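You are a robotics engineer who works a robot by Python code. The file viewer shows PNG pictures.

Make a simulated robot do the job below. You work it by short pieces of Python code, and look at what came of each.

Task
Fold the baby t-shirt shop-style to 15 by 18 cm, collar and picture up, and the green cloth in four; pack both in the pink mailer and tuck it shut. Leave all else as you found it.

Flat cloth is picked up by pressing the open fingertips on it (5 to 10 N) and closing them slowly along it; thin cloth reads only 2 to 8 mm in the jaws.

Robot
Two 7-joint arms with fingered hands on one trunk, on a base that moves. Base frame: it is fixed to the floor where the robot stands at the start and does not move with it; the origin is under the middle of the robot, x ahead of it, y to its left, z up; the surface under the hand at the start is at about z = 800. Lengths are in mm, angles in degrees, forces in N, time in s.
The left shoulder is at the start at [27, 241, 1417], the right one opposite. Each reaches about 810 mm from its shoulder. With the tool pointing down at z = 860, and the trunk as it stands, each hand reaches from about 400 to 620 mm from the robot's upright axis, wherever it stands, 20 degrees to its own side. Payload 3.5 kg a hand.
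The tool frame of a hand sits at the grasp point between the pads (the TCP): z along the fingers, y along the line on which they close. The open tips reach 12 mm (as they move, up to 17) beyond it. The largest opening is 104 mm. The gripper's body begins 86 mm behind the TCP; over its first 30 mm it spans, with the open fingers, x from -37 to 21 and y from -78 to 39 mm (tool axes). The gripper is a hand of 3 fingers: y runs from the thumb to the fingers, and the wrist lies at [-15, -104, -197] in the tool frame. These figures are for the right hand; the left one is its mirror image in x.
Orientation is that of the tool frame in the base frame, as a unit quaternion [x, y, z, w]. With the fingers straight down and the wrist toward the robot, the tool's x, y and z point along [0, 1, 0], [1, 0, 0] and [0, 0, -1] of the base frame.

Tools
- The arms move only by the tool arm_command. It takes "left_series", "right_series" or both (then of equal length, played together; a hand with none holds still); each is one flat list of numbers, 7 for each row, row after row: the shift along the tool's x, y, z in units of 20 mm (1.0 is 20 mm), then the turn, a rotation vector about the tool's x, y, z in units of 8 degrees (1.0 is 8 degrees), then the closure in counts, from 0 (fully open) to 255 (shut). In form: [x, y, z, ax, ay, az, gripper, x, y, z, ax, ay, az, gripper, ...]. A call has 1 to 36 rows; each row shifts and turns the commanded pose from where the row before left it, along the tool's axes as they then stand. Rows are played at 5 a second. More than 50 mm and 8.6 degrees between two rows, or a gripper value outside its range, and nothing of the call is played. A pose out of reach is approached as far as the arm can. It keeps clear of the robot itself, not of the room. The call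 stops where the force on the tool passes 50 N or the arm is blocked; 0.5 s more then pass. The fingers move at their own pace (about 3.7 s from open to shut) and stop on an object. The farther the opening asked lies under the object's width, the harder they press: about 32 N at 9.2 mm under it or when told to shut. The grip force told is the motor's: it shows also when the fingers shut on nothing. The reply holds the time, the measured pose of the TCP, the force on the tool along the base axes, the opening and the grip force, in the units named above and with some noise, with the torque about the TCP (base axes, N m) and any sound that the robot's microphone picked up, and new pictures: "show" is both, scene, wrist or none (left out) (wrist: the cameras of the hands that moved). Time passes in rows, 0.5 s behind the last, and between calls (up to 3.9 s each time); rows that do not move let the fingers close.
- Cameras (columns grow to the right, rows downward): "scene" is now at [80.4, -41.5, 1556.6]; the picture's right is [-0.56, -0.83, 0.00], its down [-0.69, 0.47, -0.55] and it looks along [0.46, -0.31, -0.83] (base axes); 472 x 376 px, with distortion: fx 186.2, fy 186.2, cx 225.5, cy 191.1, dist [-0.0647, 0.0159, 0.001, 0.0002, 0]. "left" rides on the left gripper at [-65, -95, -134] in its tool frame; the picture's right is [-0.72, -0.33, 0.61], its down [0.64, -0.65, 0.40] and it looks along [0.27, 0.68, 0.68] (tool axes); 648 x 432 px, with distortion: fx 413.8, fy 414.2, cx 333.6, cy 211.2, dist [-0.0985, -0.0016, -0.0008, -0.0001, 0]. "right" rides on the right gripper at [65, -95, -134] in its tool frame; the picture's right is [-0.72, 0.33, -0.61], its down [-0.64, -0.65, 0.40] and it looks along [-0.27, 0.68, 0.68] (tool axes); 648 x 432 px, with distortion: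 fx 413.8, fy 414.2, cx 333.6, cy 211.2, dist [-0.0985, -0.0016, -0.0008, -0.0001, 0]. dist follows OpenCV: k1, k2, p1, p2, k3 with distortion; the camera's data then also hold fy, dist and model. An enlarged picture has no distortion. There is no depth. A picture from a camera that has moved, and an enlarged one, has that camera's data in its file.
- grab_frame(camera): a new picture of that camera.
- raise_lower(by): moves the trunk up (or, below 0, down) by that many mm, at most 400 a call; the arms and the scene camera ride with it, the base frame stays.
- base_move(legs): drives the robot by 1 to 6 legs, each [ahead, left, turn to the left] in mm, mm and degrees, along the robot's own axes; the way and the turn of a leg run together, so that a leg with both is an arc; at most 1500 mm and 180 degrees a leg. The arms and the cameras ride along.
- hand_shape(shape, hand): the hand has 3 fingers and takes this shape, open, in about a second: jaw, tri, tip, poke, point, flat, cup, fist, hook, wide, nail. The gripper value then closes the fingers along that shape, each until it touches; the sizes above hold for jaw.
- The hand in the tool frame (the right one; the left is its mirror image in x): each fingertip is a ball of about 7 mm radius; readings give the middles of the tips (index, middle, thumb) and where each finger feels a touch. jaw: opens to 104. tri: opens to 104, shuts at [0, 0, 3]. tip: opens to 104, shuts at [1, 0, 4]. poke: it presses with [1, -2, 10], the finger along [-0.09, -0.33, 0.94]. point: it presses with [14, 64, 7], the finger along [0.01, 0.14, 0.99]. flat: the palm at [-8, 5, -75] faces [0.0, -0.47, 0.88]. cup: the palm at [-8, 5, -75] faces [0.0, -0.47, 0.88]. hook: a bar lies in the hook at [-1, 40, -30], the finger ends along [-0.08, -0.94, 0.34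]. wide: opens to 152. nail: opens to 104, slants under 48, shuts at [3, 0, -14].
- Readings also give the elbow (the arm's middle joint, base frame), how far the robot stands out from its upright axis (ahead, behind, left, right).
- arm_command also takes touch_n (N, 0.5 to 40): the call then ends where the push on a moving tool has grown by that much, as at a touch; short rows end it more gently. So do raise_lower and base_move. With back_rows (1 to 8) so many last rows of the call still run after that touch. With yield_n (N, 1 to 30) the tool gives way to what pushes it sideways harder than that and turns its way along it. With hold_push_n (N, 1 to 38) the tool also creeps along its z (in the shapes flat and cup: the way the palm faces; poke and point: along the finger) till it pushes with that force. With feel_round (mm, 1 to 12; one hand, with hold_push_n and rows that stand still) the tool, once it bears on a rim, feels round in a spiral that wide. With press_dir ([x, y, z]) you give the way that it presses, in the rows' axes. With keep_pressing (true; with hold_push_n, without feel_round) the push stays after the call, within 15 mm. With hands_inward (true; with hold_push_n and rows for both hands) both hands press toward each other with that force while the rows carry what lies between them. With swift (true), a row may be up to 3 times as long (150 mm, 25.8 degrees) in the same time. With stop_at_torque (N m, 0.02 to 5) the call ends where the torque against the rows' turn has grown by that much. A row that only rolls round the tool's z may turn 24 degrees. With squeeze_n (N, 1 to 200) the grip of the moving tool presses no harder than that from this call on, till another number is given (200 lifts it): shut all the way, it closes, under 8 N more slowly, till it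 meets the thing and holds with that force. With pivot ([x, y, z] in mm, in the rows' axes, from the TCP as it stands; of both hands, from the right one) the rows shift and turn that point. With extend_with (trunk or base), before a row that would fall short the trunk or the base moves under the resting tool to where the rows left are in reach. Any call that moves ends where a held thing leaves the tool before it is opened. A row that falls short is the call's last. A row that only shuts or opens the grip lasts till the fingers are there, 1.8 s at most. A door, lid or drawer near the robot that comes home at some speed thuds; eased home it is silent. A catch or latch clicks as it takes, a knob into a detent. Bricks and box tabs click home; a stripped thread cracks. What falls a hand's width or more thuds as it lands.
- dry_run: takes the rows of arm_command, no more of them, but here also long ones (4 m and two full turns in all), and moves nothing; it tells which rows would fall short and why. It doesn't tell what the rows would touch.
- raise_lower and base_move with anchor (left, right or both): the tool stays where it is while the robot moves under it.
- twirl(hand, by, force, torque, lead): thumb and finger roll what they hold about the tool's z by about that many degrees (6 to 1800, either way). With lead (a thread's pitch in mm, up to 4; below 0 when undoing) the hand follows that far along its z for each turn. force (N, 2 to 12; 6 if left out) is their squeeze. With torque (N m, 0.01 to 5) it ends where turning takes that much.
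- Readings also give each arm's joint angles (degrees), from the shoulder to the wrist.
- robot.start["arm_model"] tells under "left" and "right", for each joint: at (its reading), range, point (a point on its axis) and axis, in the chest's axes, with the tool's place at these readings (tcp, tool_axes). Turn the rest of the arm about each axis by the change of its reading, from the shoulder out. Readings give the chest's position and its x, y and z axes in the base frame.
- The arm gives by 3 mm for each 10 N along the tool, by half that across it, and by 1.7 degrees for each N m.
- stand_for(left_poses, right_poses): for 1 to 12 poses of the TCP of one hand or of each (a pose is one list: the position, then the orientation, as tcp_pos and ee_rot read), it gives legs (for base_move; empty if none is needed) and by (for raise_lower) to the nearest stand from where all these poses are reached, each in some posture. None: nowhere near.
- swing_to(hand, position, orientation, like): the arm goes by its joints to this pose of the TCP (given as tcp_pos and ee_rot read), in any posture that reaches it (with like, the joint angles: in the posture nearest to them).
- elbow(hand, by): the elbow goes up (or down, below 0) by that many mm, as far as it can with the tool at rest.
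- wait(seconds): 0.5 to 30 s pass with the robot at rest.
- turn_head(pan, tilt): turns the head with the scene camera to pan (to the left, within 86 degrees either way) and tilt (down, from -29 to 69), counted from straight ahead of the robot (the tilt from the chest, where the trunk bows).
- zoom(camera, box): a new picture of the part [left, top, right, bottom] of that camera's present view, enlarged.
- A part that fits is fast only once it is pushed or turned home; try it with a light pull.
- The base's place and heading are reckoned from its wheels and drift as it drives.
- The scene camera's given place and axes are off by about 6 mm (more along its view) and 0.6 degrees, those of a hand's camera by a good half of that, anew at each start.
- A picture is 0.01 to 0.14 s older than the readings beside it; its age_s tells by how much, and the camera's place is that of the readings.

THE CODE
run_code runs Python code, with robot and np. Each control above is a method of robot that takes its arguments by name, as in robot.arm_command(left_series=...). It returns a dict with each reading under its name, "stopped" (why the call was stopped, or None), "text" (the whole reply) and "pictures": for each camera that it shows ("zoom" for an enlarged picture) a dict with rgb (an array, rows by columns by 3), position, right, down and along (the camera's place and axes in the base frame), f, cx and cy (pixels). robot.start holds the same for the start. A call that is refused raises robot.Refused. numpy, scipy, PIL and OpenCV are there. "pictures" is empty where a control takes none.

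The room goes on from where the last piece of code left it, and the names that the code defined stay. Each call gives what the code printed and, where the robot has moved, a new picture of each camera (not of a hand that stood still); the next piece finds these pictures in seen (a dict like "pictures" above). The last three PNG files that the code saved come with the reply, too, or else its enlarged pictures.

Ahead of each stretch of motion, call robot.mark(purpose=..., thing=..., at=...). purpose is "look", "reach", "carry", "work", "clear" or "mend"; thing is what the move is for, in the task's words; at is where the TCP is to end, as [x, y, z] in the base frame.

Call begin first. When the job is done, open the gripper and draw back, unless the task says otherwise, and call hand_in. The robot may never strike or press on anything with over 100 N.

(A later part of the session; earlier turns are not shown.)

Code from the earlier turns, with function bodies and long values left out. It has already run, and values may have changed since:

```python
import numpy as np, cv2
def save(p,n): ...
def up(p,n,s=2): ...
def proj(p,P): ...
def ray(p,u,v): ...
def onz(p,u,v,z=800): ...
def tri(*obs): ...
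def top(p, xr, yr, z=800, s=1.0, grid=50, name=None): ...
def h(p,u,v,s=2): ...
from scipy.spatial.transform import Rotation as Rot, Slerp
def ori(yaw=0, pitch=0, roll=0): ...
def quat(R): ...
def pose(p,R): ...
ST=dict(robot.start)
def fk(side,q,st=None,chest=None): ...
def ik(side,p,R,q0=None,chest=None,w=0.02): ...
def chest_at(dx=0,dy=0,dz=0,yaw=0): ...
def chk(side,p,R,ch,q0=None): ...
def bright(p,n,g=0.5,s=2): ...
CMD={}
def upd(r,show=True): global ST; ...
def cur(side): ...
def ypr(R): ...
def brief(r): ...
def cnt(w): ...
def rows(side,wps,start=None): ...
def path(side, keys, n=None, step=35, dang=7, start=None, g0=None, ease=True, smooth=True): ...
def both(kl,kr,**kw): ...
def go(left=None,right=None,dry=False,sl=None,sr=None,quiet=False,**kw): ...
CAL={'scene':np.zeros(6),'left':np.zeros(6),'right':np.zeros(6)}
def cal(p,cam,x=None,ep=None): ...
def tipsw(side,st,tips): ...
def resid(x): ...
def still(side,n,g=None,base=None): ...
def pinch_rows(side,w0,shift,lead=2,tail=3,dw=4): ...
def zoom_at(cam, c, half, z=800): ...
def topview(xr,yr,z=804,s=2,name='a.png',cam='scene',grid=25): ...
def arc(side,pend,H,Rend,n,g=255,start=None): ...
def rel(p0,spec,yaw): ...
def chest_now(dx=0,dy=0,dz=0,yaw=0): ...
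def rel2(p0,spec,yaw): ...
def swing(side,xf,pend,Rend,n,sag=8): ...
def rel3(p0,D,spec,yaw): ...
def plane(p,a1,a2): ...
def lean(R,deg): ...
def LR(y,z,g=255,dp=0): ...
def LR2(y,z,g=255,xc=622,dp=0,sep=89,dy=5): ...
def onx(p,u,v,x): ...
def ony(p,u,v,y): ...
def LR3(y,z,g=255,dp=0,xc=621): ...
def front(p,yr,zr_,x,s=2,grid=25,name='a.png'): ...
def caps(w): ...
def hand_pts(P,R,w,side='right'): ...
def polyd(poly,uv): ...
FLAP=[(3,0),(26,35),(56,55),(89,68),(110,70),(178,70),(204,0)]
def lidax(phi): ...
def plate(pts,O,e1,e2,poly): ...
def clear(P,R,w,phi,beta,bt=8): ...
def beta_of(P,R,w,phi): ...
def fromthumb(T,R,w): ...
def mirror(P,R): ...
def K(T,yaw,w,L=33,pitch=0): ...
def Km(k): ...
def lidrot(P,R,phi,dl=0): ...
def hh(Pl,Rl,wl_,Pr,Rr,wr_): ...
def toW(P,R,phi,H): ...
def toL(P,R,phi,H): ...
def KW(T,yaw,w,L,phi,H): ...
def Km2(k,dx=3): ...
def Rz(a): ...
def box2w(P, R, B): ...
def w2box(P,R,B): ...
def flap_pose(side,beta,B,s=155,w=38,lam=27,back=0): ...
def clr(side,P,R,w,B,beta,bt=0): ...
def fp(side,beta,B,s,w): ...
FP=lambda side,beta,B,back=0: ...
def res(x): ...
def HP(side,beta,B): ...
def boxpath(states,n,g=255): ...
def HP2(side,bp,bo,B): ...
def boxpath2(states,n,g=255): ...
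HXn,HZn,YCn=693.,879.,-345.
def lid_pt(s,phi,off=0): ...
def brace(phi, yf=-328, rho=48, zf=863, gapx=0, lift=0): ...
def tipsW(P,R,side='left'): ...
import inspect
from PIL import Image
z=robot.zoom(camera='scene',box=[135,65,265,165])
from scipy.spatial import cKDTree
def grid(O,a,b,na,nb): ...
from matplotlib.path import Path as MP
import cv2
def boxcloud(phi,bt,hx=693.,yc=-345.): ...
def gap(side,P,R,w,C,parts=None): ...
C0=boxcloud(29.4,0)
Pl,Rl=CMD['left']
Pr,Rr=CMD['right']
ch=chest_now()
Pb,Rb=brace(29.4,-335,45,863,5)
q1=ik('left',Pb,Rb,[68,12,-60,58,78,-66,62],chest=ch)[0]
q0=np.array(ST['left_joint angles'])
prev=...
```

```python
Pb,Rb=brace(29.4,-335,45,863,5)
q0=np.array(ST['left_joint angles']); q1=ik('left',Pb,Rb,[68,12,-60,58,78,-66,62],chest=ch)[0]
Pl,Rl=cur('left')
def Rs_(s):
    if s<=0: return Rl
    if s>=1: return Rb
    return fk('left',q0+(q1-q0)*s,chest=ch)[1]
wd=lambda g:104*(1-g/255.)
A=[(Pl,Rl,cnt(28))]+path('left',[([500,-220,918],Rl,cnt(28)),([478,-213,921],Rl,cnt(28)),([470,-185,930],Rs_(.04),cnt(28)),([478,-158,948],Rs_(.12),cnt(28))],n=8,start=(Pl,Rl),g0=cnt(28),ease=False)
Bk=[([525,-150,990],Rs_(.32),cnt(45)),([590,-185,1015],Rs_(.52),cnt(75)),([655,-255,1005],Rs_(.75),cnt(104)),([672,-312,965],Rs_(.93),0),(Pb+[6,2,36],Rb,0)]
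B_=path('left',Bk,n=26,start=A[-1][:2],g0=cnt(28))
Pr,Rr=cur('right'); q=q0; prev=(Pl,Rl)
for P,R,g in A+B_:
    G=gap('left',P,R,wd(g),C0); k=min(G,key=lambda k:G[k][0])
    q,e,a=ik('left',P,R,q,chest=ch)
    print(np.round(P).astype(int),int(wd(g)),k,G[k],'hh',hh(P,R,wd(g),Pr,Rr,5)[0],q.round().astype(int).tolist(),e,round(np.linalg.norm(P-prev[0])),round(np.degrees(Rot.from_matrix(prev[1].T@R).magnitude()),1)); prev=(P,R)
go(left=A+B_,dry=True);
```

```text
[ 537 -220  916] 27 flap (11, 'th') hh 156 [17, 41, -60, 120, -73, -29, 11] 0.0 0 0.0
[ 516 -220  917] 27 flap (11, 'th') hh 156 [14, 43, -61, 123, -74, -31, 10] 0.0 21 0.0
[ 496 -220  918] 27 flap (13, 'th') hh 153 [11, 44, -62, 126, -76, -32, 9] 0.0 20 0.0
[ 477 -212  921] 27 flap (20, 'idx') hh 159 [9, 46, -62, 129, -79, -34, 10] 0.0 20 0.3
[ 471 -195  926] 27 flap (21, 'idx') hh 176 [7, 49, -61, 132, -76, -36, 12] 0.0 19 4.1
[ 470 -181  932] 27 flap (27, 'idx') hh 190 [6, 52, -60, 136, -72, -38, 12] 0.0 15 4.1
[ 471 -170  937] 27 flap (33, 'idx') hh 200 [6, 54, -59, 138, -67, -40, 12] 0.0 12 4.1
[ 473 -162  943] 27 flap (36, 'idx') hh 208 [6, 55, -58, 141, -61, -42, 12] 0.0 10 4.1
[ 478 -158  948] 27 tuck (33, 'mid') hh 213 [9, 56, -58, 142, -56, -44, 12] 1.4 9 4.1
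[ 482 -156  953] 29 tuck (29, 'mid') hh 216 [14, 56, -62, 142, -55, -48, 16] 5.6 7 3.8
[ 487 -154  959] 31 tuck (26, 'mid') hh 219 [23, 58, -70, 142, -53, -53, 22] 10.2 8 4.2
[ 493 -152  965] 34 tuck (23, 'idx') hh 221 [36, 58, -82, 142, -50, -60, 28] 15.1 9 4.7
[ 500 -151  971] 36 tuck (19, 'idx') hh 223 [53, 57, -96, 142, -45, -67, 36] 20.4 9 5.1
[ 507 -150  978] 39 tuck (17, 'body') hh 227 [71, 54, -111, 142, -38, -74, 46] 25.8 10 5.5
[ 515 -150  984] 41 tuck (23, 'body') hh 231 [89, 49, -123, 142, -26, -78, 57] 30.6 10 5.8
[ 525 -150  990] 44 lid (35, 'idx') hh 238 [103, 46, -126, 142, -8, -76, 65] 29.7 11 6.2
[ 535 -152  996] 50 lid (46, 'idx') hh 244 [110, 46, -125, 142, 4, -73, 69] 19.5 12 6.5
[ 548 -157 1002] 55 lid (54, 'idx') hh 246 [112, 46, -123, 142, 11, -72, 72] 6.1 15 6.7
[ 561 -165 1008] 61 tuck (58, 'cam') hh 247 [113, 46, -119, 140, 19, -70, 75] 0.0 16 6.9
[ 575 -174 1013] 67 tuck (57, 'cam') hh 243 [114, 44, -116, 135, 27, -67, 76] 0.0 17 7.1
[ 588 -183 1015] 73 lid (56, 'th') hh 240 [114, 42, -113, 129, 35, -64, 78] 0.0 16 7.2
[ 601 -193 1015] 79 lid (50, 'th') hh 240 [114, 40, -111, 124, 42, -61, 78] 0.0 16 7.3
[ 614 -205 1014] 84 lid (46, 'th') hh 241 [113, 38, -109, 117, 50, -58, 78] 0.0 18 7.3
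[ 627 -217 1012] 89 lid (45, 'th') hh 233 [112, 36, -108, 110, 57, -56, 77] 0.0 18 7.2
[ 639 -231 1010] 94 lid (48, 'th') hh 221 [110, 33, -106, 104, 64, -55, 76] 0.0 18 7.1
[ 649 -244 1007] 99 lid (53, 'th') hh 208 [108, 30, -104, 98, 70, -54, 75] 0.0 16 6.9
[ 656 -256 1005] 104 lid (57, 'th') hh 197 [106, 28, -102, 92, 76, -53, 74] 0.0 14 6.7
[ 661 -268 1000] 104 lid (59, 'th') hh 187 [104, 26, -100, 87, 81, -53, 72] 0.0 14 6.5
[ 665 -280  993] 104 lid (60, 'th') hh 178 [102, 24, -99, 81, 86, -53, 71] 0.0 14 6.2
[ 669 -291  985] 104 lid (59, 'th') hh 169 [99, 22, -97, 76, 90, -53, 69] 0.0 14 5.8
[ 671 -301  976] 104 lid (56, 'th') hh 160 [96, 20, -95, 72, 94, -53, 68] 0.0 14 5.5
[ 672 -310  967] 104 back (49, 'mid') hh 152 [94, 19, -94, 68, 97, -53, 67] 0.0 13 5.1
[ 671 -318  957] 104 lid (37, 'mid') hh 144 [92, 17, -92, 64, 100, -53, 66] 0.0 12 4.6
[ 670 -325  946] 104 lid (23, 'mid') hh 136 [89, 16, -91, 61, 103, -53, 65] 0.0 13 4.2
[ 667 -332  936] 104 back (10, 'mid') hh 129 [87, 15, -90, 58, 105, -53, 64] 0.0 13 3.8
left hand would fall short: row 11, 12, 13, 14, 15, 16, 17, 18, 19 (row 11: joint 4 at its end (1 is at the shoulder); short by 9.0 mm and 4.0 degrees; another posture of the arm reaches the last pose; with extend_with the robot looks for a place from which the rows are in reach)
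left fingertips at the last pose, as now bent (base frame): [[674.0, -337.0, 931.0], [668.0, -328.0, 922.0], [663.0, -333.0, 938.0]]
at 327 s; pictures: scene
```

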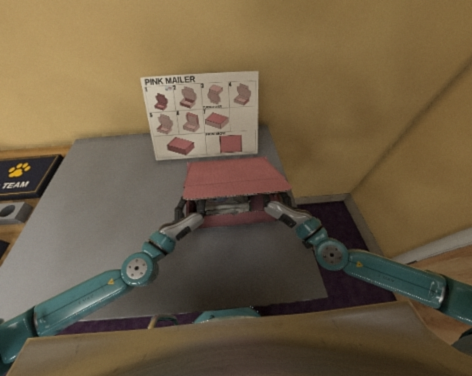

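```python
def show(side,W,C,other=None,q=None,start=None):
    prev=cur(side) if start is None else start; q=np.array(ST[side+'_joint angles']) if q is None else q
    for P,R,g in W:
        G=gap(side,P,R,wd(g),C); k=min(G,key=lambda k:G[k][0])
        q,e,a=ik(side,P,R,q,chest=ch)
        hhv='' if other is None else (hh(P,R,wd(g),*other) if side=='left' else hh(*other,P,R,wd(g)))
        print(np.round(P).astype(int),int(wd(g)),k,G[k],'hh',hhv,q.round().astype(int).tolist(),e,round(np.linalg.norm(P-prev[0])),round(np.degrees(Rot.from_matrix(prev[1].T@R).magnitude()),1)); prev=(P,R)
K=[([500,-220,917],Rl,cnt(26)),([479,-212,918],Rl,cnt(26)),([476,-180,920],Rs_(.01),cnt(26)),([505,-153,922],Rs_(.07),cnt(26)),
   ([585,-146,932],Rs_(.26),cnt(36)),([655,-170,958],Rs_(.47),cnt(62)),([685,-240,975],Rs_(.70),cnt(96)),([678,-308,958],Rs_(.91),0),(Pb+[7,2,36],Rb,0)]
W=[(Pl,Rl,cnt(26))]+path('left',K,n=32,start=(Pl,Rl),g0=cnt(26),step=24,ease=False)
show('left',W,C0,(Pr,Rr,5))
go(left=W,dry=True);
```

```text
[ 537 -220  916] 26 flap (10, 'th') hh (156, 'body', 'body') [17, 41, -60, 120, -73, -29, 11] 0.0 0 0.0
[ 515 -220  916] 26 flap (10, 'th') hh (157, 'idx', 'body') [14, 43, -61, 123, -75, -31, 10] 0.0 22 0.0
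[ 493 -219  917] 26 flap (13, 'th') hh (154, 'idx', 'body') [11, 44, -62, 126, -77, -33, 10] 0.0 22 0.0
[ 478 -209  918] 26 flap (16, 'idx') hh (164, 'idx', 'body') [8, 47, -62, 128, -80, -34, 12] 0.0 19 0.3
[ 476 -185  920] 26 flap (19, 'idx') hh (187, 'idx', 'body') [7, 51, -61, 130, -83, -34, 18] 0.0 23 1.1
[ 483 -166  921] 26 flap (25, 'idx') hh (205, 'idx', 'body') [7, 54, -59, 131, -79, -35, 21] 0.0 20 4.4
[ 503 -153  922] 26 flap (26, 'idx') hh (218, 'body', 'body') [10, 55, -57, 132, -70, -35, 21] 0.0 24 5.6
[ 519 -151  923] 27 flap (21, 'idx') hh (216, 'body', 'body') [13, 54, -57, 132, -59, -37, 18] 0.0 16 6.2
[ 534 -149  925] 29 flap (19, 'idx') hh (215, 'body', 'body') [17, 53, -57, 132, -49, -40, 16] 0.0 16 6.3
[ 550 -147  927] 31 flap (20, 'idx') hh (216, 'body', 'body') [21, 52, -57, 132, -39, -43, 15] 0.0 16 6.3
[ 565 -146  929] 33 flap (19, 'idx') hh (220, 'body', 'body') [25, 51, -56, 132, -30, -46, 15] 0.0 15 6.3
[ 579 -146  931] 35 lid (12, 'body') hh (225, 'body', 'body') [29, 49, -56, 131, -21, -49, 14] 0.0 14 6.3
[ 593 -146  934] 38 lid (17, 'body') hh (230, 'body', 'mid') [32, 47, -54, 129, -13, -52, 15] 0.0 14 6.3
[ 606 -148  938] 42 lid (29, 'body') hh (234, 'body', 'mid') [36, 45, -53, 127, -6, -56, 16] 0.0 14 6.3
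[ 620 -152  942] 47 lid (42, 'idx') hh (238, 'body', 'mid') [39, 42, -52, 125, 0, -59, 16] 0.0 15 6.3
[ 632 -156  947] 51 tuck (37, 'cam') hh (237, 'cam', 'body') [42, 39, -50, 122, 6, -63, 17] 0.0 14 6.3
[ 643 -162  952] 55 tuck (22, 'cam') hh (230, 'cam', 'body') [45, 36, -49, 119, 11, -66, 19] 0.0 13 6.3
[ 652 -168  957] 60 tuck (21, 'cam') hh (227, 'cam', 'body') [48, 33, -47, 116, 16, -70, 20] 0.0 12 6.3
[ 659 -174  960] 65 tuck (32, 'cam') hh (226, 'cam', 'body') [50, 30, -46, 112, 19, -73, 22] 0.0 10 6.3
[ 666 -183  964] 70 tuck (49, 'cam') hh (226, 'cam', 'body') [52, 27, -44, 108, 22, -76, 24] 0.0 11 6.3
[ 672 -193  967] 75 lid (46, 'th') hh (226, 'cam', 'mid') [54, 24, -43, 104, 25, -79, 26] 0.0 13 6.3
[ 677 -205  970] 80 lid (40, 'th') hh (226, 'cam', 'mid') [56, 21, -41, 100, 27, -81, 29] 0.0 13 6.3
[ 682 -217  973] 86 lid (38, 'th') hh (228, 'cam', 'mid') [58, 18, -40, 96, 29, -83, 32] 0.0 13 6.3
[ 684 -230  974] 91 lid (40, 'th') hh (231, 'cam', 'mid') [59, 15, -38, 92, 30, -85, 34] 0.0 13 6.3
[ 685 -241  975] 96 lid (42, 'th') hh (219, 'th', 'mid') [60, 12, -37, 88, 32, -86, 37] 0.0 12 6.3
[ 685 -253  974] 97 lid (44, 'th') hh (206, 'th', 'mid') [61, 10, -35, 84, 34, -87, 40] 0.0 12 6.3
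[ 684 -265  972] 98 lid (46, 'th') hh (194, 'th', 'mid') [62, 7, -34, 80, 35, -88, 42] 0.0 12 6.3
[ 683 -278  969] 100 lid (47, 'th') hh (182, 'th', 'mid') [62, 5, -32, 76, 37, -88, 45] 0.0 13 6.3
[ 681 -290  965] 101 lid (47, 'th') hh (171, 'th', 'mid') [62, 3, -30, 72, 38, -88, 47] 0.0 13 6.3
[ 679 -301  961] 103 lid (47, 'th') hh (159, 'th', 'mid') [62, 1, -29, 69, 40, -88, 50] 0.0 13 6.3
[ 677 -312  956] 104 back (42, 'mid') hh (149, 'th', 'mid') [62, 0, -27, 65, 42, -88, 52] 0.0 12 6.3
[ 673 -322  947] 104 back (27, 'mid') hh (139, 'th', 'mid') [62, -2, -25, 61, 44, -87, 53] 0.0 14 6.3
[ 668 -332  936] 104 back (11, 'mid') hh (129, 'th', 'mid') [61, -3, -23, 58, 45, -86, 54] 0.0 15 6.3
every row is in reach
left fingertips at the last pose, as now bent (base frame): [[675.0, -337.0, 931.0], [669.0, -327.0, 921.0], [664.0, -333.0, 938.0]]
at 327 s; pictures: scene
```

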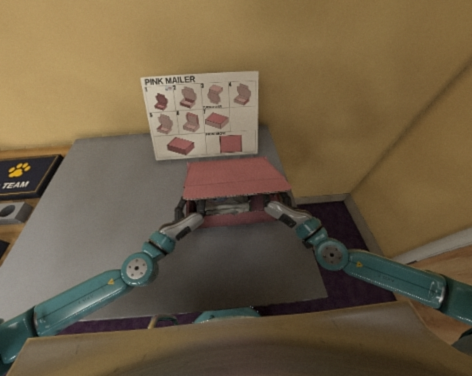

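```python
K=[([500,-220,917],Rl,cnt(26)),([478,-211,919],Rl,cnt(26)),([474,-177,922],Rs_(.01),cnt(26)),([503,-145,925],Rs_(.07),cnt(26)),
   ([585,-133,935],Rs_(.26),cnt(36)),([657,-155,962],Rs_(.47),cnt(62)),([687,-235,978],Rs_(.70),cnt(96)),([679,-308,960],Rs_(.91),0),(Pb+[8,2,38],Rb,0)]
W=[(Pl,Rl,cnt(26))]+path('left',K,n=32,start=(Pl,Rl),g0=cnt(26),step=24,ease=False)
print([ (min(v[0] for v in gap('left',P,R,wd(g),C0).values())) for P,R,g in W])
go(left=W,dry=True)
robot.mark(purpose='clear',thing='pink mailer',at=[float(v) for v in W[6][0].round()])
r=go(left=W[:7],show='both')
```

```text
[10, 10, 14, 17, 21, 30, 34, 32, 30, 31, 32, 26, 28, 38, 51, 52, 39, 35, 42, 54, 59, 50, 45, 43, 46, 48, 49, 49, 48, 49, 45, 30, 13]
every row is in reach
left fingertips at the last pose, as now bent (base frame): [[676.0, -337.0, 933.0], [670.0, -327.0, 924.0], [665.0, -333.0, 940.0]]
t 330.0 stopped: None
  left [496.0, -147.8, 925.1] ypr [-84.5, 6.9, 83.8] F [-1.2, 1.1, -3.4] w 26.4 gf 0.1 q [8, 57, -56, 133, -73, -35, 23] elb [169.0, 184.0, 1015.0]
  right [542.5, -466.3, 923.9] ypr [83.3, 9.0, -91.2] F [1.0, -1.0, 5.7] w 5.8 gf 15.5 q [11, 52, -52, 121, -90, -32, 40] elb [174.0, -763.0, 997.0]
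  > right_touch: [[4.5, 3.8, 3.1], [-11.3, 4.7, 4.1], [2.6, 0.6, 0.9]]
  > left joints allow a turn about the tool's z of: [40.0, -190.0]
at 330 s; pictures: scene, left
```

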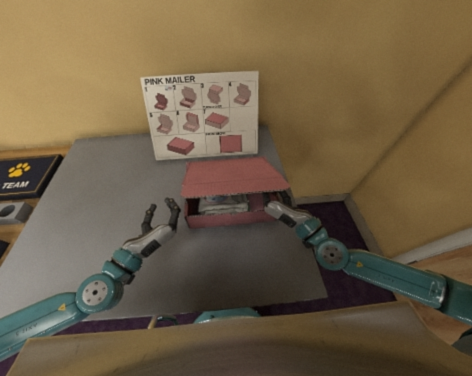

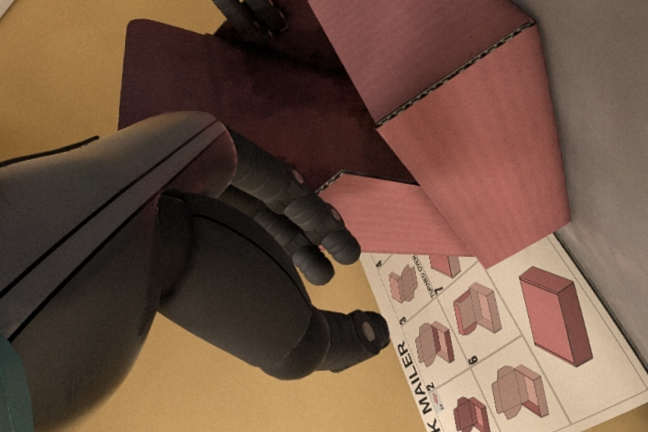

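```python
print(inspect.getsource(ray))
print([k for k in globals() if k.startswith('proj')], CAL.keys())
def prj(p,X):
    X=np.atleast_2d(np.array(X,float))-np.array(p['position']); Rm=np.array([p['right'],p['down'],p['along']]); c=X@Rm.T
    x=c[:,0]/c[:,2]; y=c[:,1]/c[:,2]; r2=x*x+y*y
    if p.get('dist') is not None:
        k1,k2,p1,p2,k3=p['dist']; f=1+k1*r2+k2*r2**2+k3*r2**3
        x,y=x*f+2*p1*x*y+p2*(r2+2*x*x),y*f+p1*(r2+2*y*y)+2*p2*x*y
    uv=np.c_[p['f']*x+p['cx'],p.get('fy',p['f'])*y+p['cy']]
    uv[(c[:,2]<10)|(r2>2.5)]=np.nan
    return uv
def wires(phi,bt,hx=693.,yc=-345.):
    d,n=lidax(phi); H=np.array([hx,yc,879.]); Y=np.array([0,1.,0]); b=np.radians(bt); t=d*np.cos(b)+n*np.sin(b); L=[]
    L.append([H-127*Y,H+210*d-127*Y,H+210*d+127*Y,H+127*Y,H-127*Y])
    Cc=H+210*d; L.append([Cc-123*Y,Cc+74*t-123*Y,Cc+74*t+123*Y,Cc+123*Y])
    for s in(1,-1): L.append([H+a*d+b_*n+s*127*Y for a,b_ in FLAP])
    x0,x1=hx-213,hx+2.5
    for z in(800,880): L.append([[x0,yc-140,z],[x0,yc+140,z],[x1,yc+140,z],[x1,yc-140,z],[x0,yc-140,z]])
    for x in(x0,x1):
        for y in(yc-140,yc+140): L.append([[x,y,800],[x,y,880]])
    return L
def overlay(p,L,name,s=2,crop=None):
    im=cv2.resize(np.ascontiguousarray(p['rgb']),None,fx=s,fy=s,interpolation=cv2.INTER_CUBIC)
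    for l in L:
        l=np.array(l,float)
        for a,b in zip(l[:-1],l[1:]):
            uv=prj(p,np.linspace(a,b,25))
            for u,v in uv:
                if np.isfinite(u): cv2.circle(im,(int((u+.5)*s),int((v+.5)*s)),1,(0,255,255),-1)
    if crop is not None: im=im[crop[1]*s:crop[3]*s,crop[0]*s:crop[2]*s]
    Image.fromarray(im).save(name)
pl=cal(seen['left'],'left'); overlay(pl,wires(29.4,0),'ov_l.png')
z=robot.zoom(camera='scene',box=[165,140,315,245])['pictures']['zoom']; overlay(cal(z,'scene'),wires(29.4,0),'ov_s.png')
```

```text
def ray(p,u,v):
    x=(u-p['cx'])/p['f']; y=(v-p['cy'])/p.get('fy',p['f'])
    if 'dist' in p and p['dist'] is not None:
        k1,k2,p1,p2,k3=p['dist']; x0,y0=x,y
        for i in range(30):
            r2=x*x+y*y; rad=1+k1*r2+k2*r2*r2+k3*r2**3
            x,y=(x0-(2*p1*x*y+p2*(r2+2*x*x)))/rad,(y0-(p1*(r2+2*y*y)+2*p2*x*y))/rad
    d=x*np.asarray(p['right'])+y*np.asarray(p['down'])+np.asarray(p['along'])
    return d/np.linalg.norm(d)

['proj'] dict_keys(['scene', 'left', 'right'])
at 330 s; pictures: ov_l.png, ov_s.png
```

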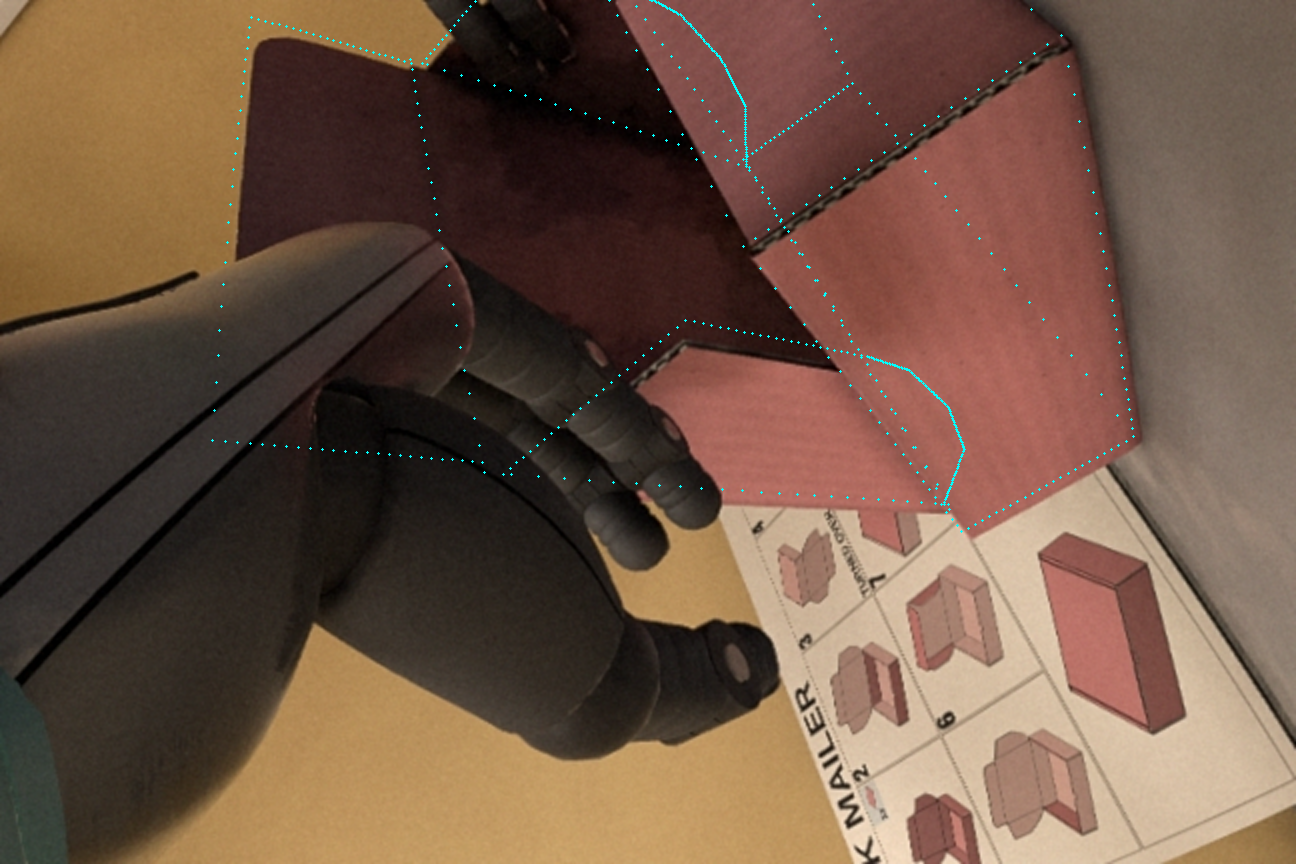

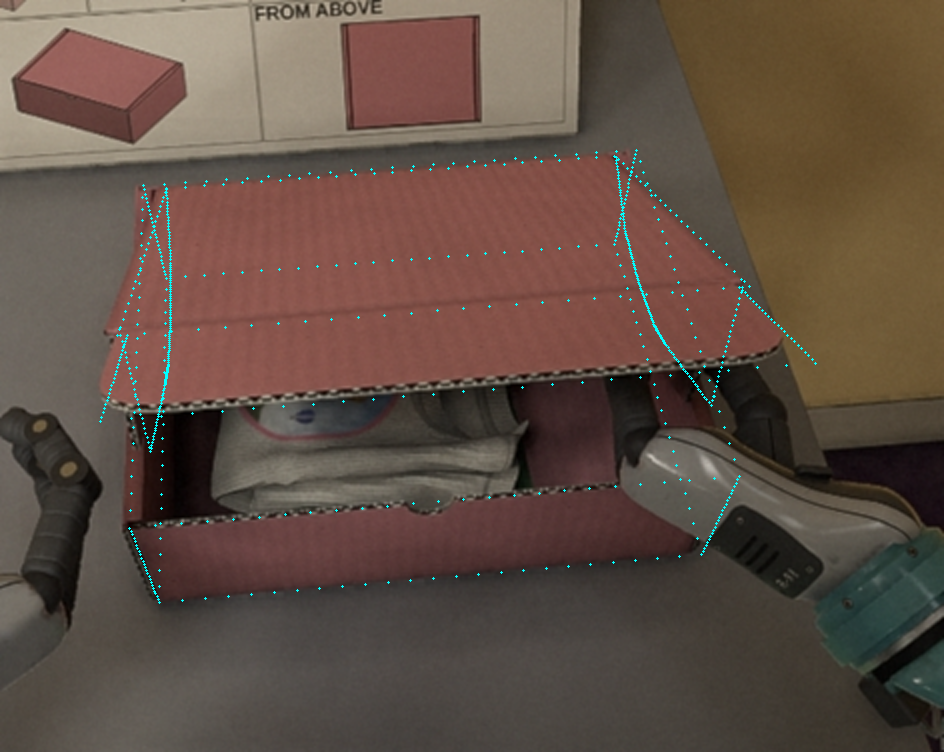

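```python
robot.mark(purpose='reach',thing='pink mailer',at=[float(v) for v in Pb.round()])
r=go(left=W[7:],show='both')
pl=cal(r['pictures']['left'],'left'); overlay(pl,wires(29.4,0),'ov_l.png')
print(ST['left_fingertips'])
```

```text
t 335.8 stopped: None
  left [669.7, -331.5, 936.8] ypr [0.3, -37.1, -44.7] F [0.8, 3.5, 0.4] w 101.8 gf 0.0 q [62, -2, -26, 58, 48, -85, 56] elb [410.0, -80.0, 1042.0]
  right [542.3, -466.4, 924.2] ypr [83.3, 9.0, -91.2] F [0.6, -1.2, 5.4] w 5.2 gf 15.9 q [11, 52, -52, 121, -90, -32, 40] elb [174.0, -763.0, 997.0]
  > right_touch: [[6.1, 3.8, 2.5], [-10.6, 4.4, 4.1], [2.6, 1.3, 0.2]]
  > left joints allow a turn about the tool's z of: [70.0, -30.0]
[[-5.5, 57.9, 3.6], [10.1, 59.0, 4.3], [-0.1, -59.0, 2.1]]
at 336 s; pictures: scene, left, ov_l.png
```

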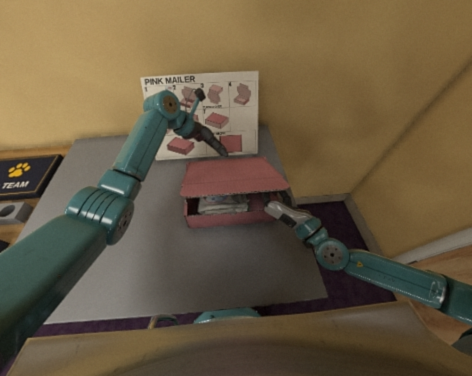

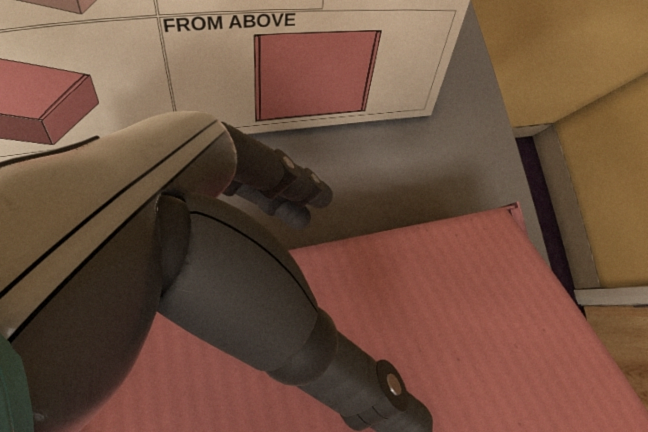

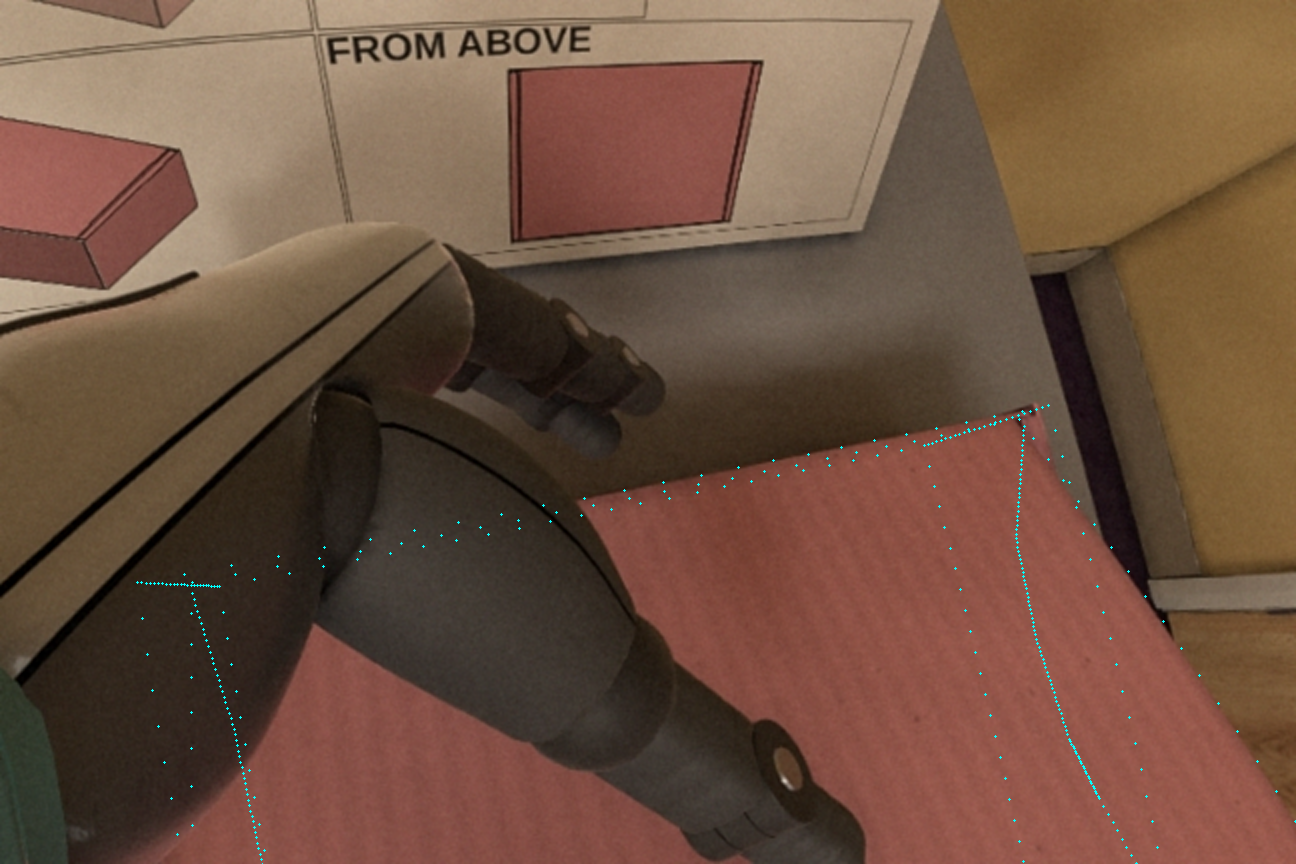

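```python
ch=chest_now(); print(ch[0])
LT=72.
def tipxz(phi,b,L=LT):
    d,n=lidax(phi); bb=np.radians(b); return np.array([693.,0,879.])+210*d+L*(d*np.cos(bb)+n*np.sin(bb))
CT=np.array([-2.5,28.5,-13.5])
def pose_t(phi,b,pitch,y=-340,yaw=0,ct=CT):
    R=ori(yaw,pitch); return tipxz(phi,b)+[0,y,0]-R@ct,R
for yaw in (0,20):
  q=np.array([40,70,-30,110,30,-100,-20.])
  for b,pt in ((0,-40),(0,-30),(15,-25),(30,-15),(45,-5),(60,0),(90,0),(105,5)):
    P,R=pose_t(29.4,b,pt,yaw=yaw); q,e,a=ik('right',P,R,q,chest=ch); pts=fk('right',q,chest=ch)[2]
    print(yaw,b,pt,P.round(0),q.round(0),e,a,'elb',pts[3].round(0),'wr',pts[5].round(0),'hh',hh(Pb,Rb,104,P,R,0), gap('right',P,R,0,boxcloud(29.4,b))['tuck'])
```

```text
[ 129.2 -297.3 1200.2]
0 0 -40 [ 417. -338. 1025.] [  84.   18.  -66.  113.   88. -113.   91.] 0.0 0.0 elb [ 435. -610. 1137.] wr [ 464. -353. 1244.] hh (144, 'cam', 'body') (-3, 'idx')
0 0 -30 [ 416. -338. 1020.] [  84.   19.  -68.  121.   81. -113.   96.] 0.0 0.0 elb [ 435. -613. 1141.] wr [ 424. -352. 1243.] hh (158, 'cam', 'body') (-3, 'idx')
0 15 -25 [ 409. -338. 1000.] [  83.   19.  -71.  127.   74. -112.  100.] 0.0 0.0 elb [ 433. -615. 1132.] wr [ 397. -352. 1223.] hh (170, 'cam', 'body') (-3, 'idx')
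0 30 -15 [ 407. -338.  976.] [  82.   19.  -78.  134.   62. -112.  105.] 0.0 0.0 elb [ 431. -613. 1123.] wr [ 357. -353. 1193.] hh (168, 'th', 'idx') (-3, 'idx')
0 45 -5 [ 411. -338.  952.] [  81.   18.  -88.  139.   47. -113.  110.] 0.0 0.0 elb [ 431. -608. 1116.] wr [ 324. -352. 1157.] hh (162, 'th', 'idx') (-3, 'idx')
0 60 0 [ 420. -338.  932.] [  81.   18.  -94.  139.   38. -112.  111.] 0.0 0.0 elb [ 429. -608. 1109.] wr [ 315. -353. 1129.] hh (153, 'th', 'idx') (-2, 'idx')
0 90 0 [ 446. -338.  906.] [  80.   21.  -97.  133.   34. -105.  107.] 0.0 0.0 elb [ 424. -620. 1105.] wr [ 342. -353. 1103.] hh (124, 'th', 'idx') (-1, 'idx')
0 105 5 [ 465. -338.  896.] [  80.   21. -101.  131.   26. -103.  108.] 0.0 0.0 elb [ 423. -620. 1103.] wr [ 344. -353. 1084.] hh (108, 'th', 'idx') (-3, 'idx')
20 0 -40 [ 418. -348. 1025.] [  85.   17.  -67.  111.   88. -113.   71.] 0.0 0.0 elb [ 437. -605. 1142.] wr [ 467. -346. 1244.] hh (144, 'cam', 'body') (-4, 'mid')
20 0 -30 [ 417. -348. 1020.] [  84.   20.  -67.  121.   81. -110.   74.] 0.0 0.0 elb [ 433. -620. 1140.] wr [ 430. -360. 1243.] hh (157, 'cam', 'body') (-5, 'mid')
20 15 -25 [ 410. -348. 1000.] [  82.   22.  -69.  127.   74. -108.   77.] 0.0 0.0 elb [ 428. -629. 1128.] wr [ 404. -366. 1223.] hh (168, 'th', 'mid') (-5, 'mid')
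20 30 -15 [ 408. -348.  976.] [  79.   25.  -74.  136.   60. -105.   81.] 0.0 0.0 elb [ 419. -642. 1113.] wr [ 366. -379. 1194.] hh (165, 'th', 'mid') (-6, 'mid')
20 45 -5 [ 412. -348.  952.] [  76.   27.  -81.  142.   44. -103.   83.] 1.0 0.4 elb [ 408. -654. 1096.] wr [ 337. -390. 1158.] hh (159, 'th', 'mid') (-6, 'mid')
20 60 0 [ 420. -347.  932.] [ 73.  29. -86. 142.  33. -99.  83.] 2.8 0.9 elb [ 400. -661. 1085.] wr [ 332. -393. 1130.] hh (150, 'th', 'mid') (-6, 'mid')
20 90 0 [ 447. -347.  906.] [ 72.  32. -89. 137.  29. -92.  80.] 0.0 0.0 elb [ 391. -673. 1079.] wr [ 354. -397. 1103.] hh (122, 'th', 'mid') (-5, 'mid')
20 105 5 [ 466. -347.  896.] [ 70.  33. -91. 135.  21. -88.  80.] 0.0 0.0 elb [ 384. -681. 1073.] wr [ 357. -403. 1084.] hh (106, 'th', 'mid') (-7, 'mid')
at 336 s; pictures: none, as the robot has not moved
```

```python
Wl=path('left',[(Pb+[5,0,14],Rb,0),(Pb+[1.2,0,0.3],Rb,0)],n=6)
print([min(v[0] for v in gap('left',P,R,104,C0).values()) for P,R,g in Wl])
robot.mark(purpose='reach',thing='pink mailer',at=[float(v) for v in Pb.round()])
r=go(left=Wl+[Wl[-1]]*2,show='both')
pl=cal(r['pictures']['left'],'left'); overlay(pl,wires(29.4,0),'ov_l.png')
print(r['text'])
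```

```text
[9, 6, 5, 3, 2, 0]
t 337.5 stopped: None
  left [663.0, -333.0, 899.6] ypr [0.1, -37.1, -45.1] F [0.5, 3.2, 0.8] w 101.8 gf 0.2 q [58, -2, -26, 57, 47, -81, 53] elb [399.0, -80.0, 1025.0]
  right [542.3, -466.3, 924.1] ypr [83.3, 9.0, -91.1] F [1.1, -0.8, 5.1] w 5.7 gf 16.2 q [11, 52, -52, 121, -90, -32, 40] elb [174.0, -763.0, 997.0]
  > left_touch: [-, -, [5.8, -59.3, 7.1]]
  > right_touch: [[4.5, 3.7, 3.8], [-10.2, 5.4, 4.0], [2.3, 0.7, 1.0]]
  > left joints allow a turn about the tool's z of: [60.0, -30.0]
time_s: 337.5
left_tcp_pos: [663.0, -333.0, 899.6]
left_ee_rot: [0.532, 0.706, -0.465, 0.05]
left_wrist_force: [0.5, 3.2, 0.8]
left_mean force: [0.66, 3.22, 0.52]
left_torque: [-0.35, 0.1, -0.04]
left_gripper_width: 101.8
left_finger_force: 0.2
left_shape: jaw
left_fingertips: [[-5.5, 57.9, 3.6], [10.1, 59.0, 4.3], [-0.3, -60.0, 2.3]]
left_touch: [-, -, [5.8, -59.3, 7.1]]
left_joint angles: [58.0, -1.6, -26.0, 56.7, 47.2, -81.1, 53.1]
left_elbow: [399.0, -80.0, 1025.0]
right_tcp_pos: [542.3, -466.3, 924.1]
right_ee_rot: [0.097, 0.694, 0.013, 0.714]
right_wrist_force: [1.1, -0.8, 5.1]
right_mean force: [1.04, -0.82, 5.3]
right_torque: [-0.29, 0.63, 0.16]
right_gripper_width: 5.7
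right_finger_force: 16.2
right_shape: jaw
right_fingertips: [[6.1, 7.4, 3.0], [-10.2, 10.0, 3.4], [1.9, -5.0, 1.2]]
right_touch: [[4.5, 3.7, 3.8], [-10.2, 5.4, 4.0], [2.3, 0.7, 1.0]]
right_joint angles: [10.7, 52.4, -52.5, 121.1, -89.7, -32.0, 39.7]
right_elbow: [174.0, -763.0, 997.0]
left joints allow a turn about the tool's z of: [60.0, -30.0]
trunk travel left (down, up): [-294.0, 460.0]
robot x, y, heading: [81.9, -295.9, -0.5]
stands out: [660.0, 240.0, 300.0, 540.0]
chest position: [129.2, -297.3, 1200.2]
chest axes: [[0.9912, -0.0078, -0.1319], [0.0078, 1.0, 0.0], [0.1319, -0.0011, 0.9913]]
head pan, tilt: [-5.0, 54.9]
at 338 s; pictures: scene, left, ov_l.png
```

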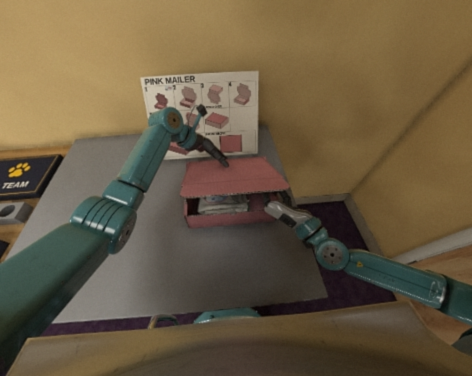

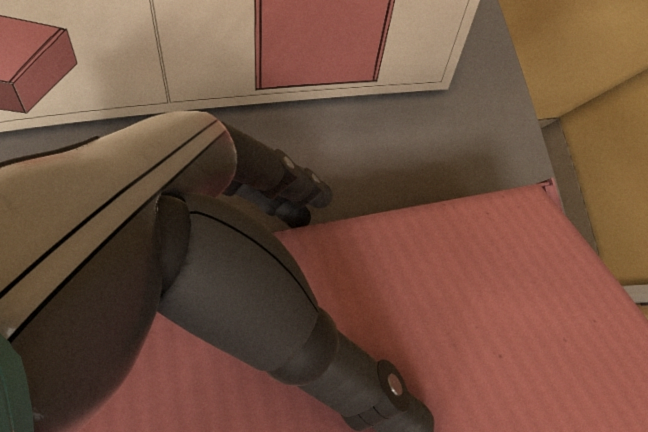

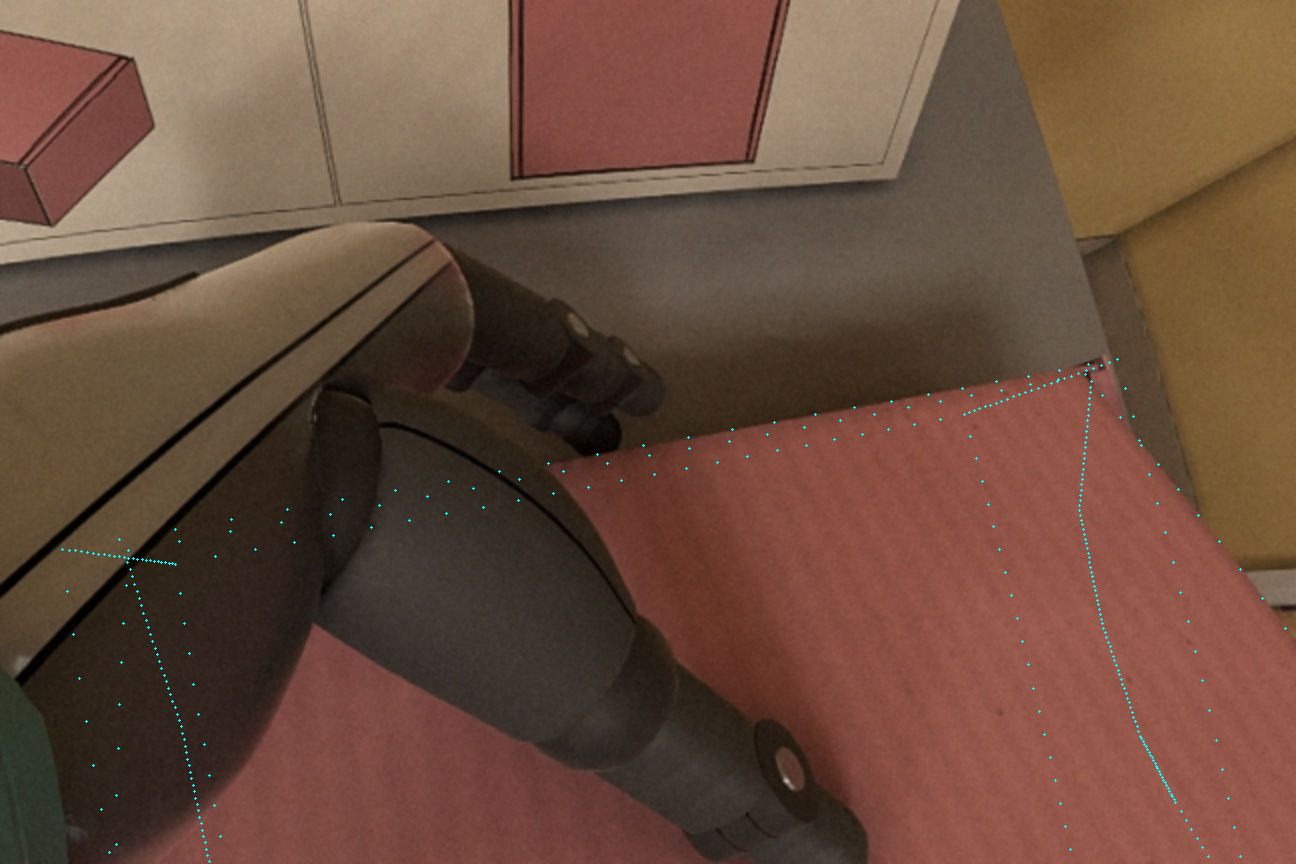

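```python
def Rt_(th,yaw=0):
    a=np.radians(th); x=np.array([-np.cos(a),0,np.sin(a)]); z=np.array([-np.sin(a),0,-np.cos(a)])
    return Rot.from_euler('z',yaw,degrees=True).as_matrix()@np.array([x,np.cross(z,x),z]).T
CT=np.array([-20.5,19,-11.])
def pose_t(phi,b,th,y=-345,off=0,ct=CT,L=72.):
    R=Rt_(th); return tipxz(phi,b,L)+[0,y,0]-R@(ct+[-off,0,0]),R
Pr,Rr=cur('right'); PL_,RL_=cur('left')
g26=cnt(26)
Ppre,Rpre=pose_t(29.4,0,55,off=16)
print(Ppre)
Rm=Slerp([0,1],Rot.from_matrix([Rr,Rt_(-60)]))
K=[([503,-465,925],Rr,g26),([479,-473,927],Rr,g26),([472,-508,932],Rm(.1).as_matrix(),g26),([480,-540,950],Rt_(-70),cnt(20)),
   ([480,-545,1000],Rt_(-35),cnt(5)),([452,-520,1045],Rt_(0),255),([425,-440,1055],Rt_(32),255),(Ppre,Rpre,255)]
W=[(Pr,Rr,g26)]+path('right',K,n=31,start=(Pr,Rr),g0=g26,step=24,ease=False)
show('right',W,C0,(PL_,RL_,104))
go(right=W,dry=True);
TH=lambda b:np.interp(b,[0,20,40,60,80,105],[55,45,32,20,10,0])
W2=[pose_t(29.4,b,TH(b))+(255,) for b in np.arange(0,106,7.5)]
q=np.array([60,30,-60,100,40,-80,0.])
for (P,R,g),b in zip(W2,np.arange(0,106,7.5)):
    q,e,a=ik('right',P,R,q,chest=ch); G=gap('right',P,R,0,boxcloud(29.4,b))
    print(b,P.round(0),q.round(0),e,{k:G[k] for k in('tuck','lid','front')},hh(PL_,RL_,104,P,R,0))
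```

```text
[ 417.37149285 -364.         1041.02456734]
[ 542 -466  924] 26 flap (6, 'th') hh (111, 'th', 'idx') [11, 52, -52, 121, -90, -32, 40] 0.0 0 0.0
[ 523 -465  924] 26 flap (5, 'th') hh (122, 'th', 'idx') [8, 54, -53, 124, -91, -34, 39] 0.0 20 0.0
[ 504 -465  925] 26 flap (5, 'th') hh (136, 'th', 'idx') [5, 55, -54, 126, -92, -36, 38] 0.0 19 0.0
[ 483 -470  926] 26 flap (19, 'idx') hh (154, 'th', 'idx') [2, 58, -55, 128, -95, -39, 39] 0.0 21 0.0
[ 475 -484  928] 26 flap (18, 'idx') hh (169, 'th', 'idx') [1, 62, -54, 130, -95, -40, 41] 0.0 16 1.2
[ 472 -505  931] 26 flap (23, 'idx') hh (186, 'th', 'idx') [0, 68, -54, 132, -95, -41, 46] 0.0 22 1.8
[ 473 -518  935] 24 flap (31, 'idx') hh (196, 'th', 'idx') [0, 74, -52, 135, -89, -38, 47] 0.0 13 4.9
[ 476 -529  940] 23 flap (37, 'idx') hh (203, 'th', 'mid') [2, 81, -50, 137, -82, -34, 48] 0.0 12 5.7
[ 479 -536  945] 21 flap (42, 'mid') hh (208, 'th', 'mid') [4, 86, -49, 139, -75, -29, 49] 0.0 10 5.7
[ 480 -540  951] 19 tuck (42, 'mid') hh (211, 'th', 'mid') [7, 91, -46, 141, -65, -23, 47] 0.0 7 5.6
[ 480 -542  957] 17 tuck (39, 'mid') hh (213, 'th', 'mid') [8, 94, -43, 142, -54, -18, 45] 1.9 7 5.7
[ 480 -543  965] 14 tuck (37, 'mid') hh (216, 'th', 'mid') [4, 98, -33, 142, -40, -12, 41] 4.1 8 5.7
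[ 480 -544  974] 12 tuck (36, 'mid') hh (218, 'th', 'mid') [-5, 104, -20, 142, -32, -9, 44] 4.2 9 5.7
[ 480 -544  982] 10 tuck (38, 'mid') hh (221, 'th', 'mid') [-8, 112, -14, 142, -26, -7, 50] 2.5 9 5.7
[ 480 -545  991] 7 tuck (39, 'idx') hh (224, 'th', 'mid') [-8, 118, -11, 142, -20, -4, 54] 0.0 9 5.7
[ 480 -545  999] 5 tuck (40, 'idx') hh (226, 'th', 'mid') [-8, 123, -8, 139, -16, 3, 59] 0.0 8 5.7
[ 479 -544 1007] 4 tuck (41, 'idx') hh (229, 'th', 'mid') [-8, 127, -5, 136, -12, 9, 63] 0.0 8 5.7
[ 476 -542 1016] 3 tuck (42, 'idx') hh (231, 'th', 'mid') [-9, 131, -2, 133, -9, 16, 67] 0.0 10 5.7
[ 471 -538 1025] 2 tuck (43, 'idx') hh (234, 'th', 'mid') [-9, 134, 0, 131, -6, 22, 71] 0.0 11 5.7
[ 465 -533 1033] 1 tuck (43, 'idx') hh (236, 'th', 'mid') [-10, 138, 2, 128, -4, 28, 74] 0.0 11 5.7
[ 459 -528 1039] 1 tuck (41, 'idx') hh (238, 'th', 'mid') [-12, 140, 4, 125, -1, 34, 77] 0.0 11 5.7
[ 453 -522 1044] 0 tuck (38, 'idx') hh (238, 'th', 'mid') [-14, 143, 5, 122, 1, 40, 80] 0.0 9 5.7
[ 448 -514 1047] 0 tuck (35, 'idx') hh (237, 'th', 'mid') [-17, 145, 8, 119, 2, 44, 84] 0.0 9 5.7
[ 443 -503 1050] 0 tuck (29, 'mid') hh (234, 'th', 'mid') [-20, 145, 12, 117, 0, 49, 91] 0.0 13 5.7
[ 438 -489 1052] 0 tuck (21, 'mid') hh (229, 'th', 'mid') [-24, 145, 17, 114, -1, 52, 97] 0.0 15 5.7
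[ 432 -473 1054] 0 tuck (19, 'mid') hh (222, 'cam', 'body') [-29, 145, 22, 112, -3, 56, 104] 0.0 17 5.7
[ 428 -456 1055] 0 tuck (21, 'mid') hh (207, 'cam', 'body') [-35, 145, 28, 109, -4, 59, 111] 0.0 18 5.7
[ 425 -439 1055] 0 tuck (22, 'mid') hh (193, 'cam', 'body') [-41, 145, 35, 106, -6, 62, 117] 0.0 17 5.7
[ 422 -422 1054] 0 tuck (22, 'mid') hh (178, 'cam', 'body') [-48, 145, 42, 102, -8, 65, 124] 0.0 17 5.7
[ 420 -404 1051] 0 tuck (20, 'mid') hh (163, 'cam', 'body') [-57, 145, 52, 99, -12, 68, 132] 0.0 19 5.7
[ 418 -384 1046] 0 tuck (17, 'mid') hh (148, 'cam', 'body') [-64, 145, 58, 97, -14, 69, 138] 3.9 20 5.7
[ 417 -364 1041] 0 tuck (13, 'mid') hh (132, 'cam', 'wrist') [-64, 145, 56, 99, -10, 65, 138] 14.6 21 5.7
right hand would fall short: row 32 (row 32: joint 1, 2 at its end (1 is at the shoulder); short by 19.0 mm and 5.0 degrees; another posture of the arm reaches the last pose; with extend_with the robot looks for a place from which the rows are in reach)
right fingertips at the last pose, as now bent (base frame): [[411.0, -357.0, 1044.0], [420.0, -354.0, 1031.0], [415.0, -370.0, 1042.0]]
0.0 [ 427. -364. 1028.] [  57.   18.  -38.   87.  113. -108.   -2.] 0.0 {'tuck': (-3, 'mid'), 'lid': (60, 'mid'), 'front': (138, 'mid')} (124, 'cam', 'wrist')
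7.5 [ 422. -364. 1018.] [  56.   19.  -39.   91.  110. -107.   -4.] 0.0 {'tuck': (-3, 'mid'), 'lid': (58, 'mid'), 'front': (131, 'mid')} (129, 'cam', 'wrist')
15.0 [ 418. -364. 1008.] [  55.   20.  -39.   94.  108. -106.   -5.] 0.0 {'tuck': (-3, 'mid'), 'lid': (56, 'mid'), 'front': (123, 'mid')} (135, 'cam', 'wrist')
22.5 [ 416. -364.  997.] [  54.   22.  -39.   97.  105. -104.   -7.] 0.0 {'tuck': (-3, 'mid'), 'lid': (53, 'mid'), 'front': (114, 'mid')} (139, 'th', 'body')
30.0 [ 415. -364.  985.] [  52.   23.  -39.  101.  101. -102.   -9.] 0.0 {'tuck': (-3, 'mid'), 'lid': (51, 'body'), 'front': (105, 'mid')} (141, 'th', 'body')
37.5 [ 416. -364.  974.] [  51.   24.  -40.  104.   98. -100.  -11.] 0.0 {'tuck': (-3, 'mid'), 'lid': (47, 'body'), 'front': (95, 'mid')} (142, 'th', 'body')
45.0 [ 417. -364.  963.] [ 50.  25. -40. 107.  94. -99. -14.] 0.0 {'tuck': (-3, 'mid'), 'lid': (44, 'body'), 'front': (85, 'mid')} (142, 'th', 'body')
52.5 [ 421. -364.  952.] [ 49.  26. -40. 110.  91. -97. -16.] 0.0 {'tuck': (-3, 'mid'), 'lid': (40, 'body'), 'front': (75, 'mid')} (141, 'th', 'body')
60.0 [ 425. -364.  942.] [ 48.  27. -41. 112.  87. -95. -18.] 0.0 {'tuck': (-3, 'mid'), 'lid': (36, 'body'), 'front': (64, 'mid')} (140, 'th', 'body')
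67.5 [ 431. -364.  933.] [ 47.  28. -41. 113.  84. -93. -20.] 0.0 {'tuck': (-2, 'mid'), 'lid': (32, 'body'), 'front': (54, 'mid')} (137, 'th', 'body')
75.0 [ 437. -364.  924.] [ 46.  28. -42. 114.  81. -91. -22.] 0.0 {'tuck': (-2, 'mid'), 'lid': (27, 'body'), 'front': (43, 'mid')} (133, 'th', 'body')
82.5 [ 445. -364.  917.] [ 45.  29. -42. 115.  78. -90. -24.] 0.0 {'tuck': (-2, 'mid'), 'lid': (22, 'body'), 'front': (33, 'mid')} (129, 'th', 'body')
90.0 [ 453. -364.  911.] [ 45.  29. -43. 115.  75. -88. -26.] 0.0 {'tuck': (-2, 'mid'), 'lid': (16, 'body'), 'front': (23, 'mid')} (124, 'th', 'body')
97.5 [ 462. -364.  905.] [ 44.  29. -43. 115.  73. -86. -28.] 0.0 {'tuck': (-2, 'mid'), 'lid': (11, 'body'), 'front': (15, 'mid')} (119, 'th', 'body')
105.0 [ 472. -364.  901.] [ 44.  29. -43. 115.  71. -85. -30.] 0.0 {'tuck': (-2, 'mid'), 'lid': (6, 'body'), 'front': (10, 'mid')} (112, 'th', 'mid')
at 338 s; pictures: scene
```

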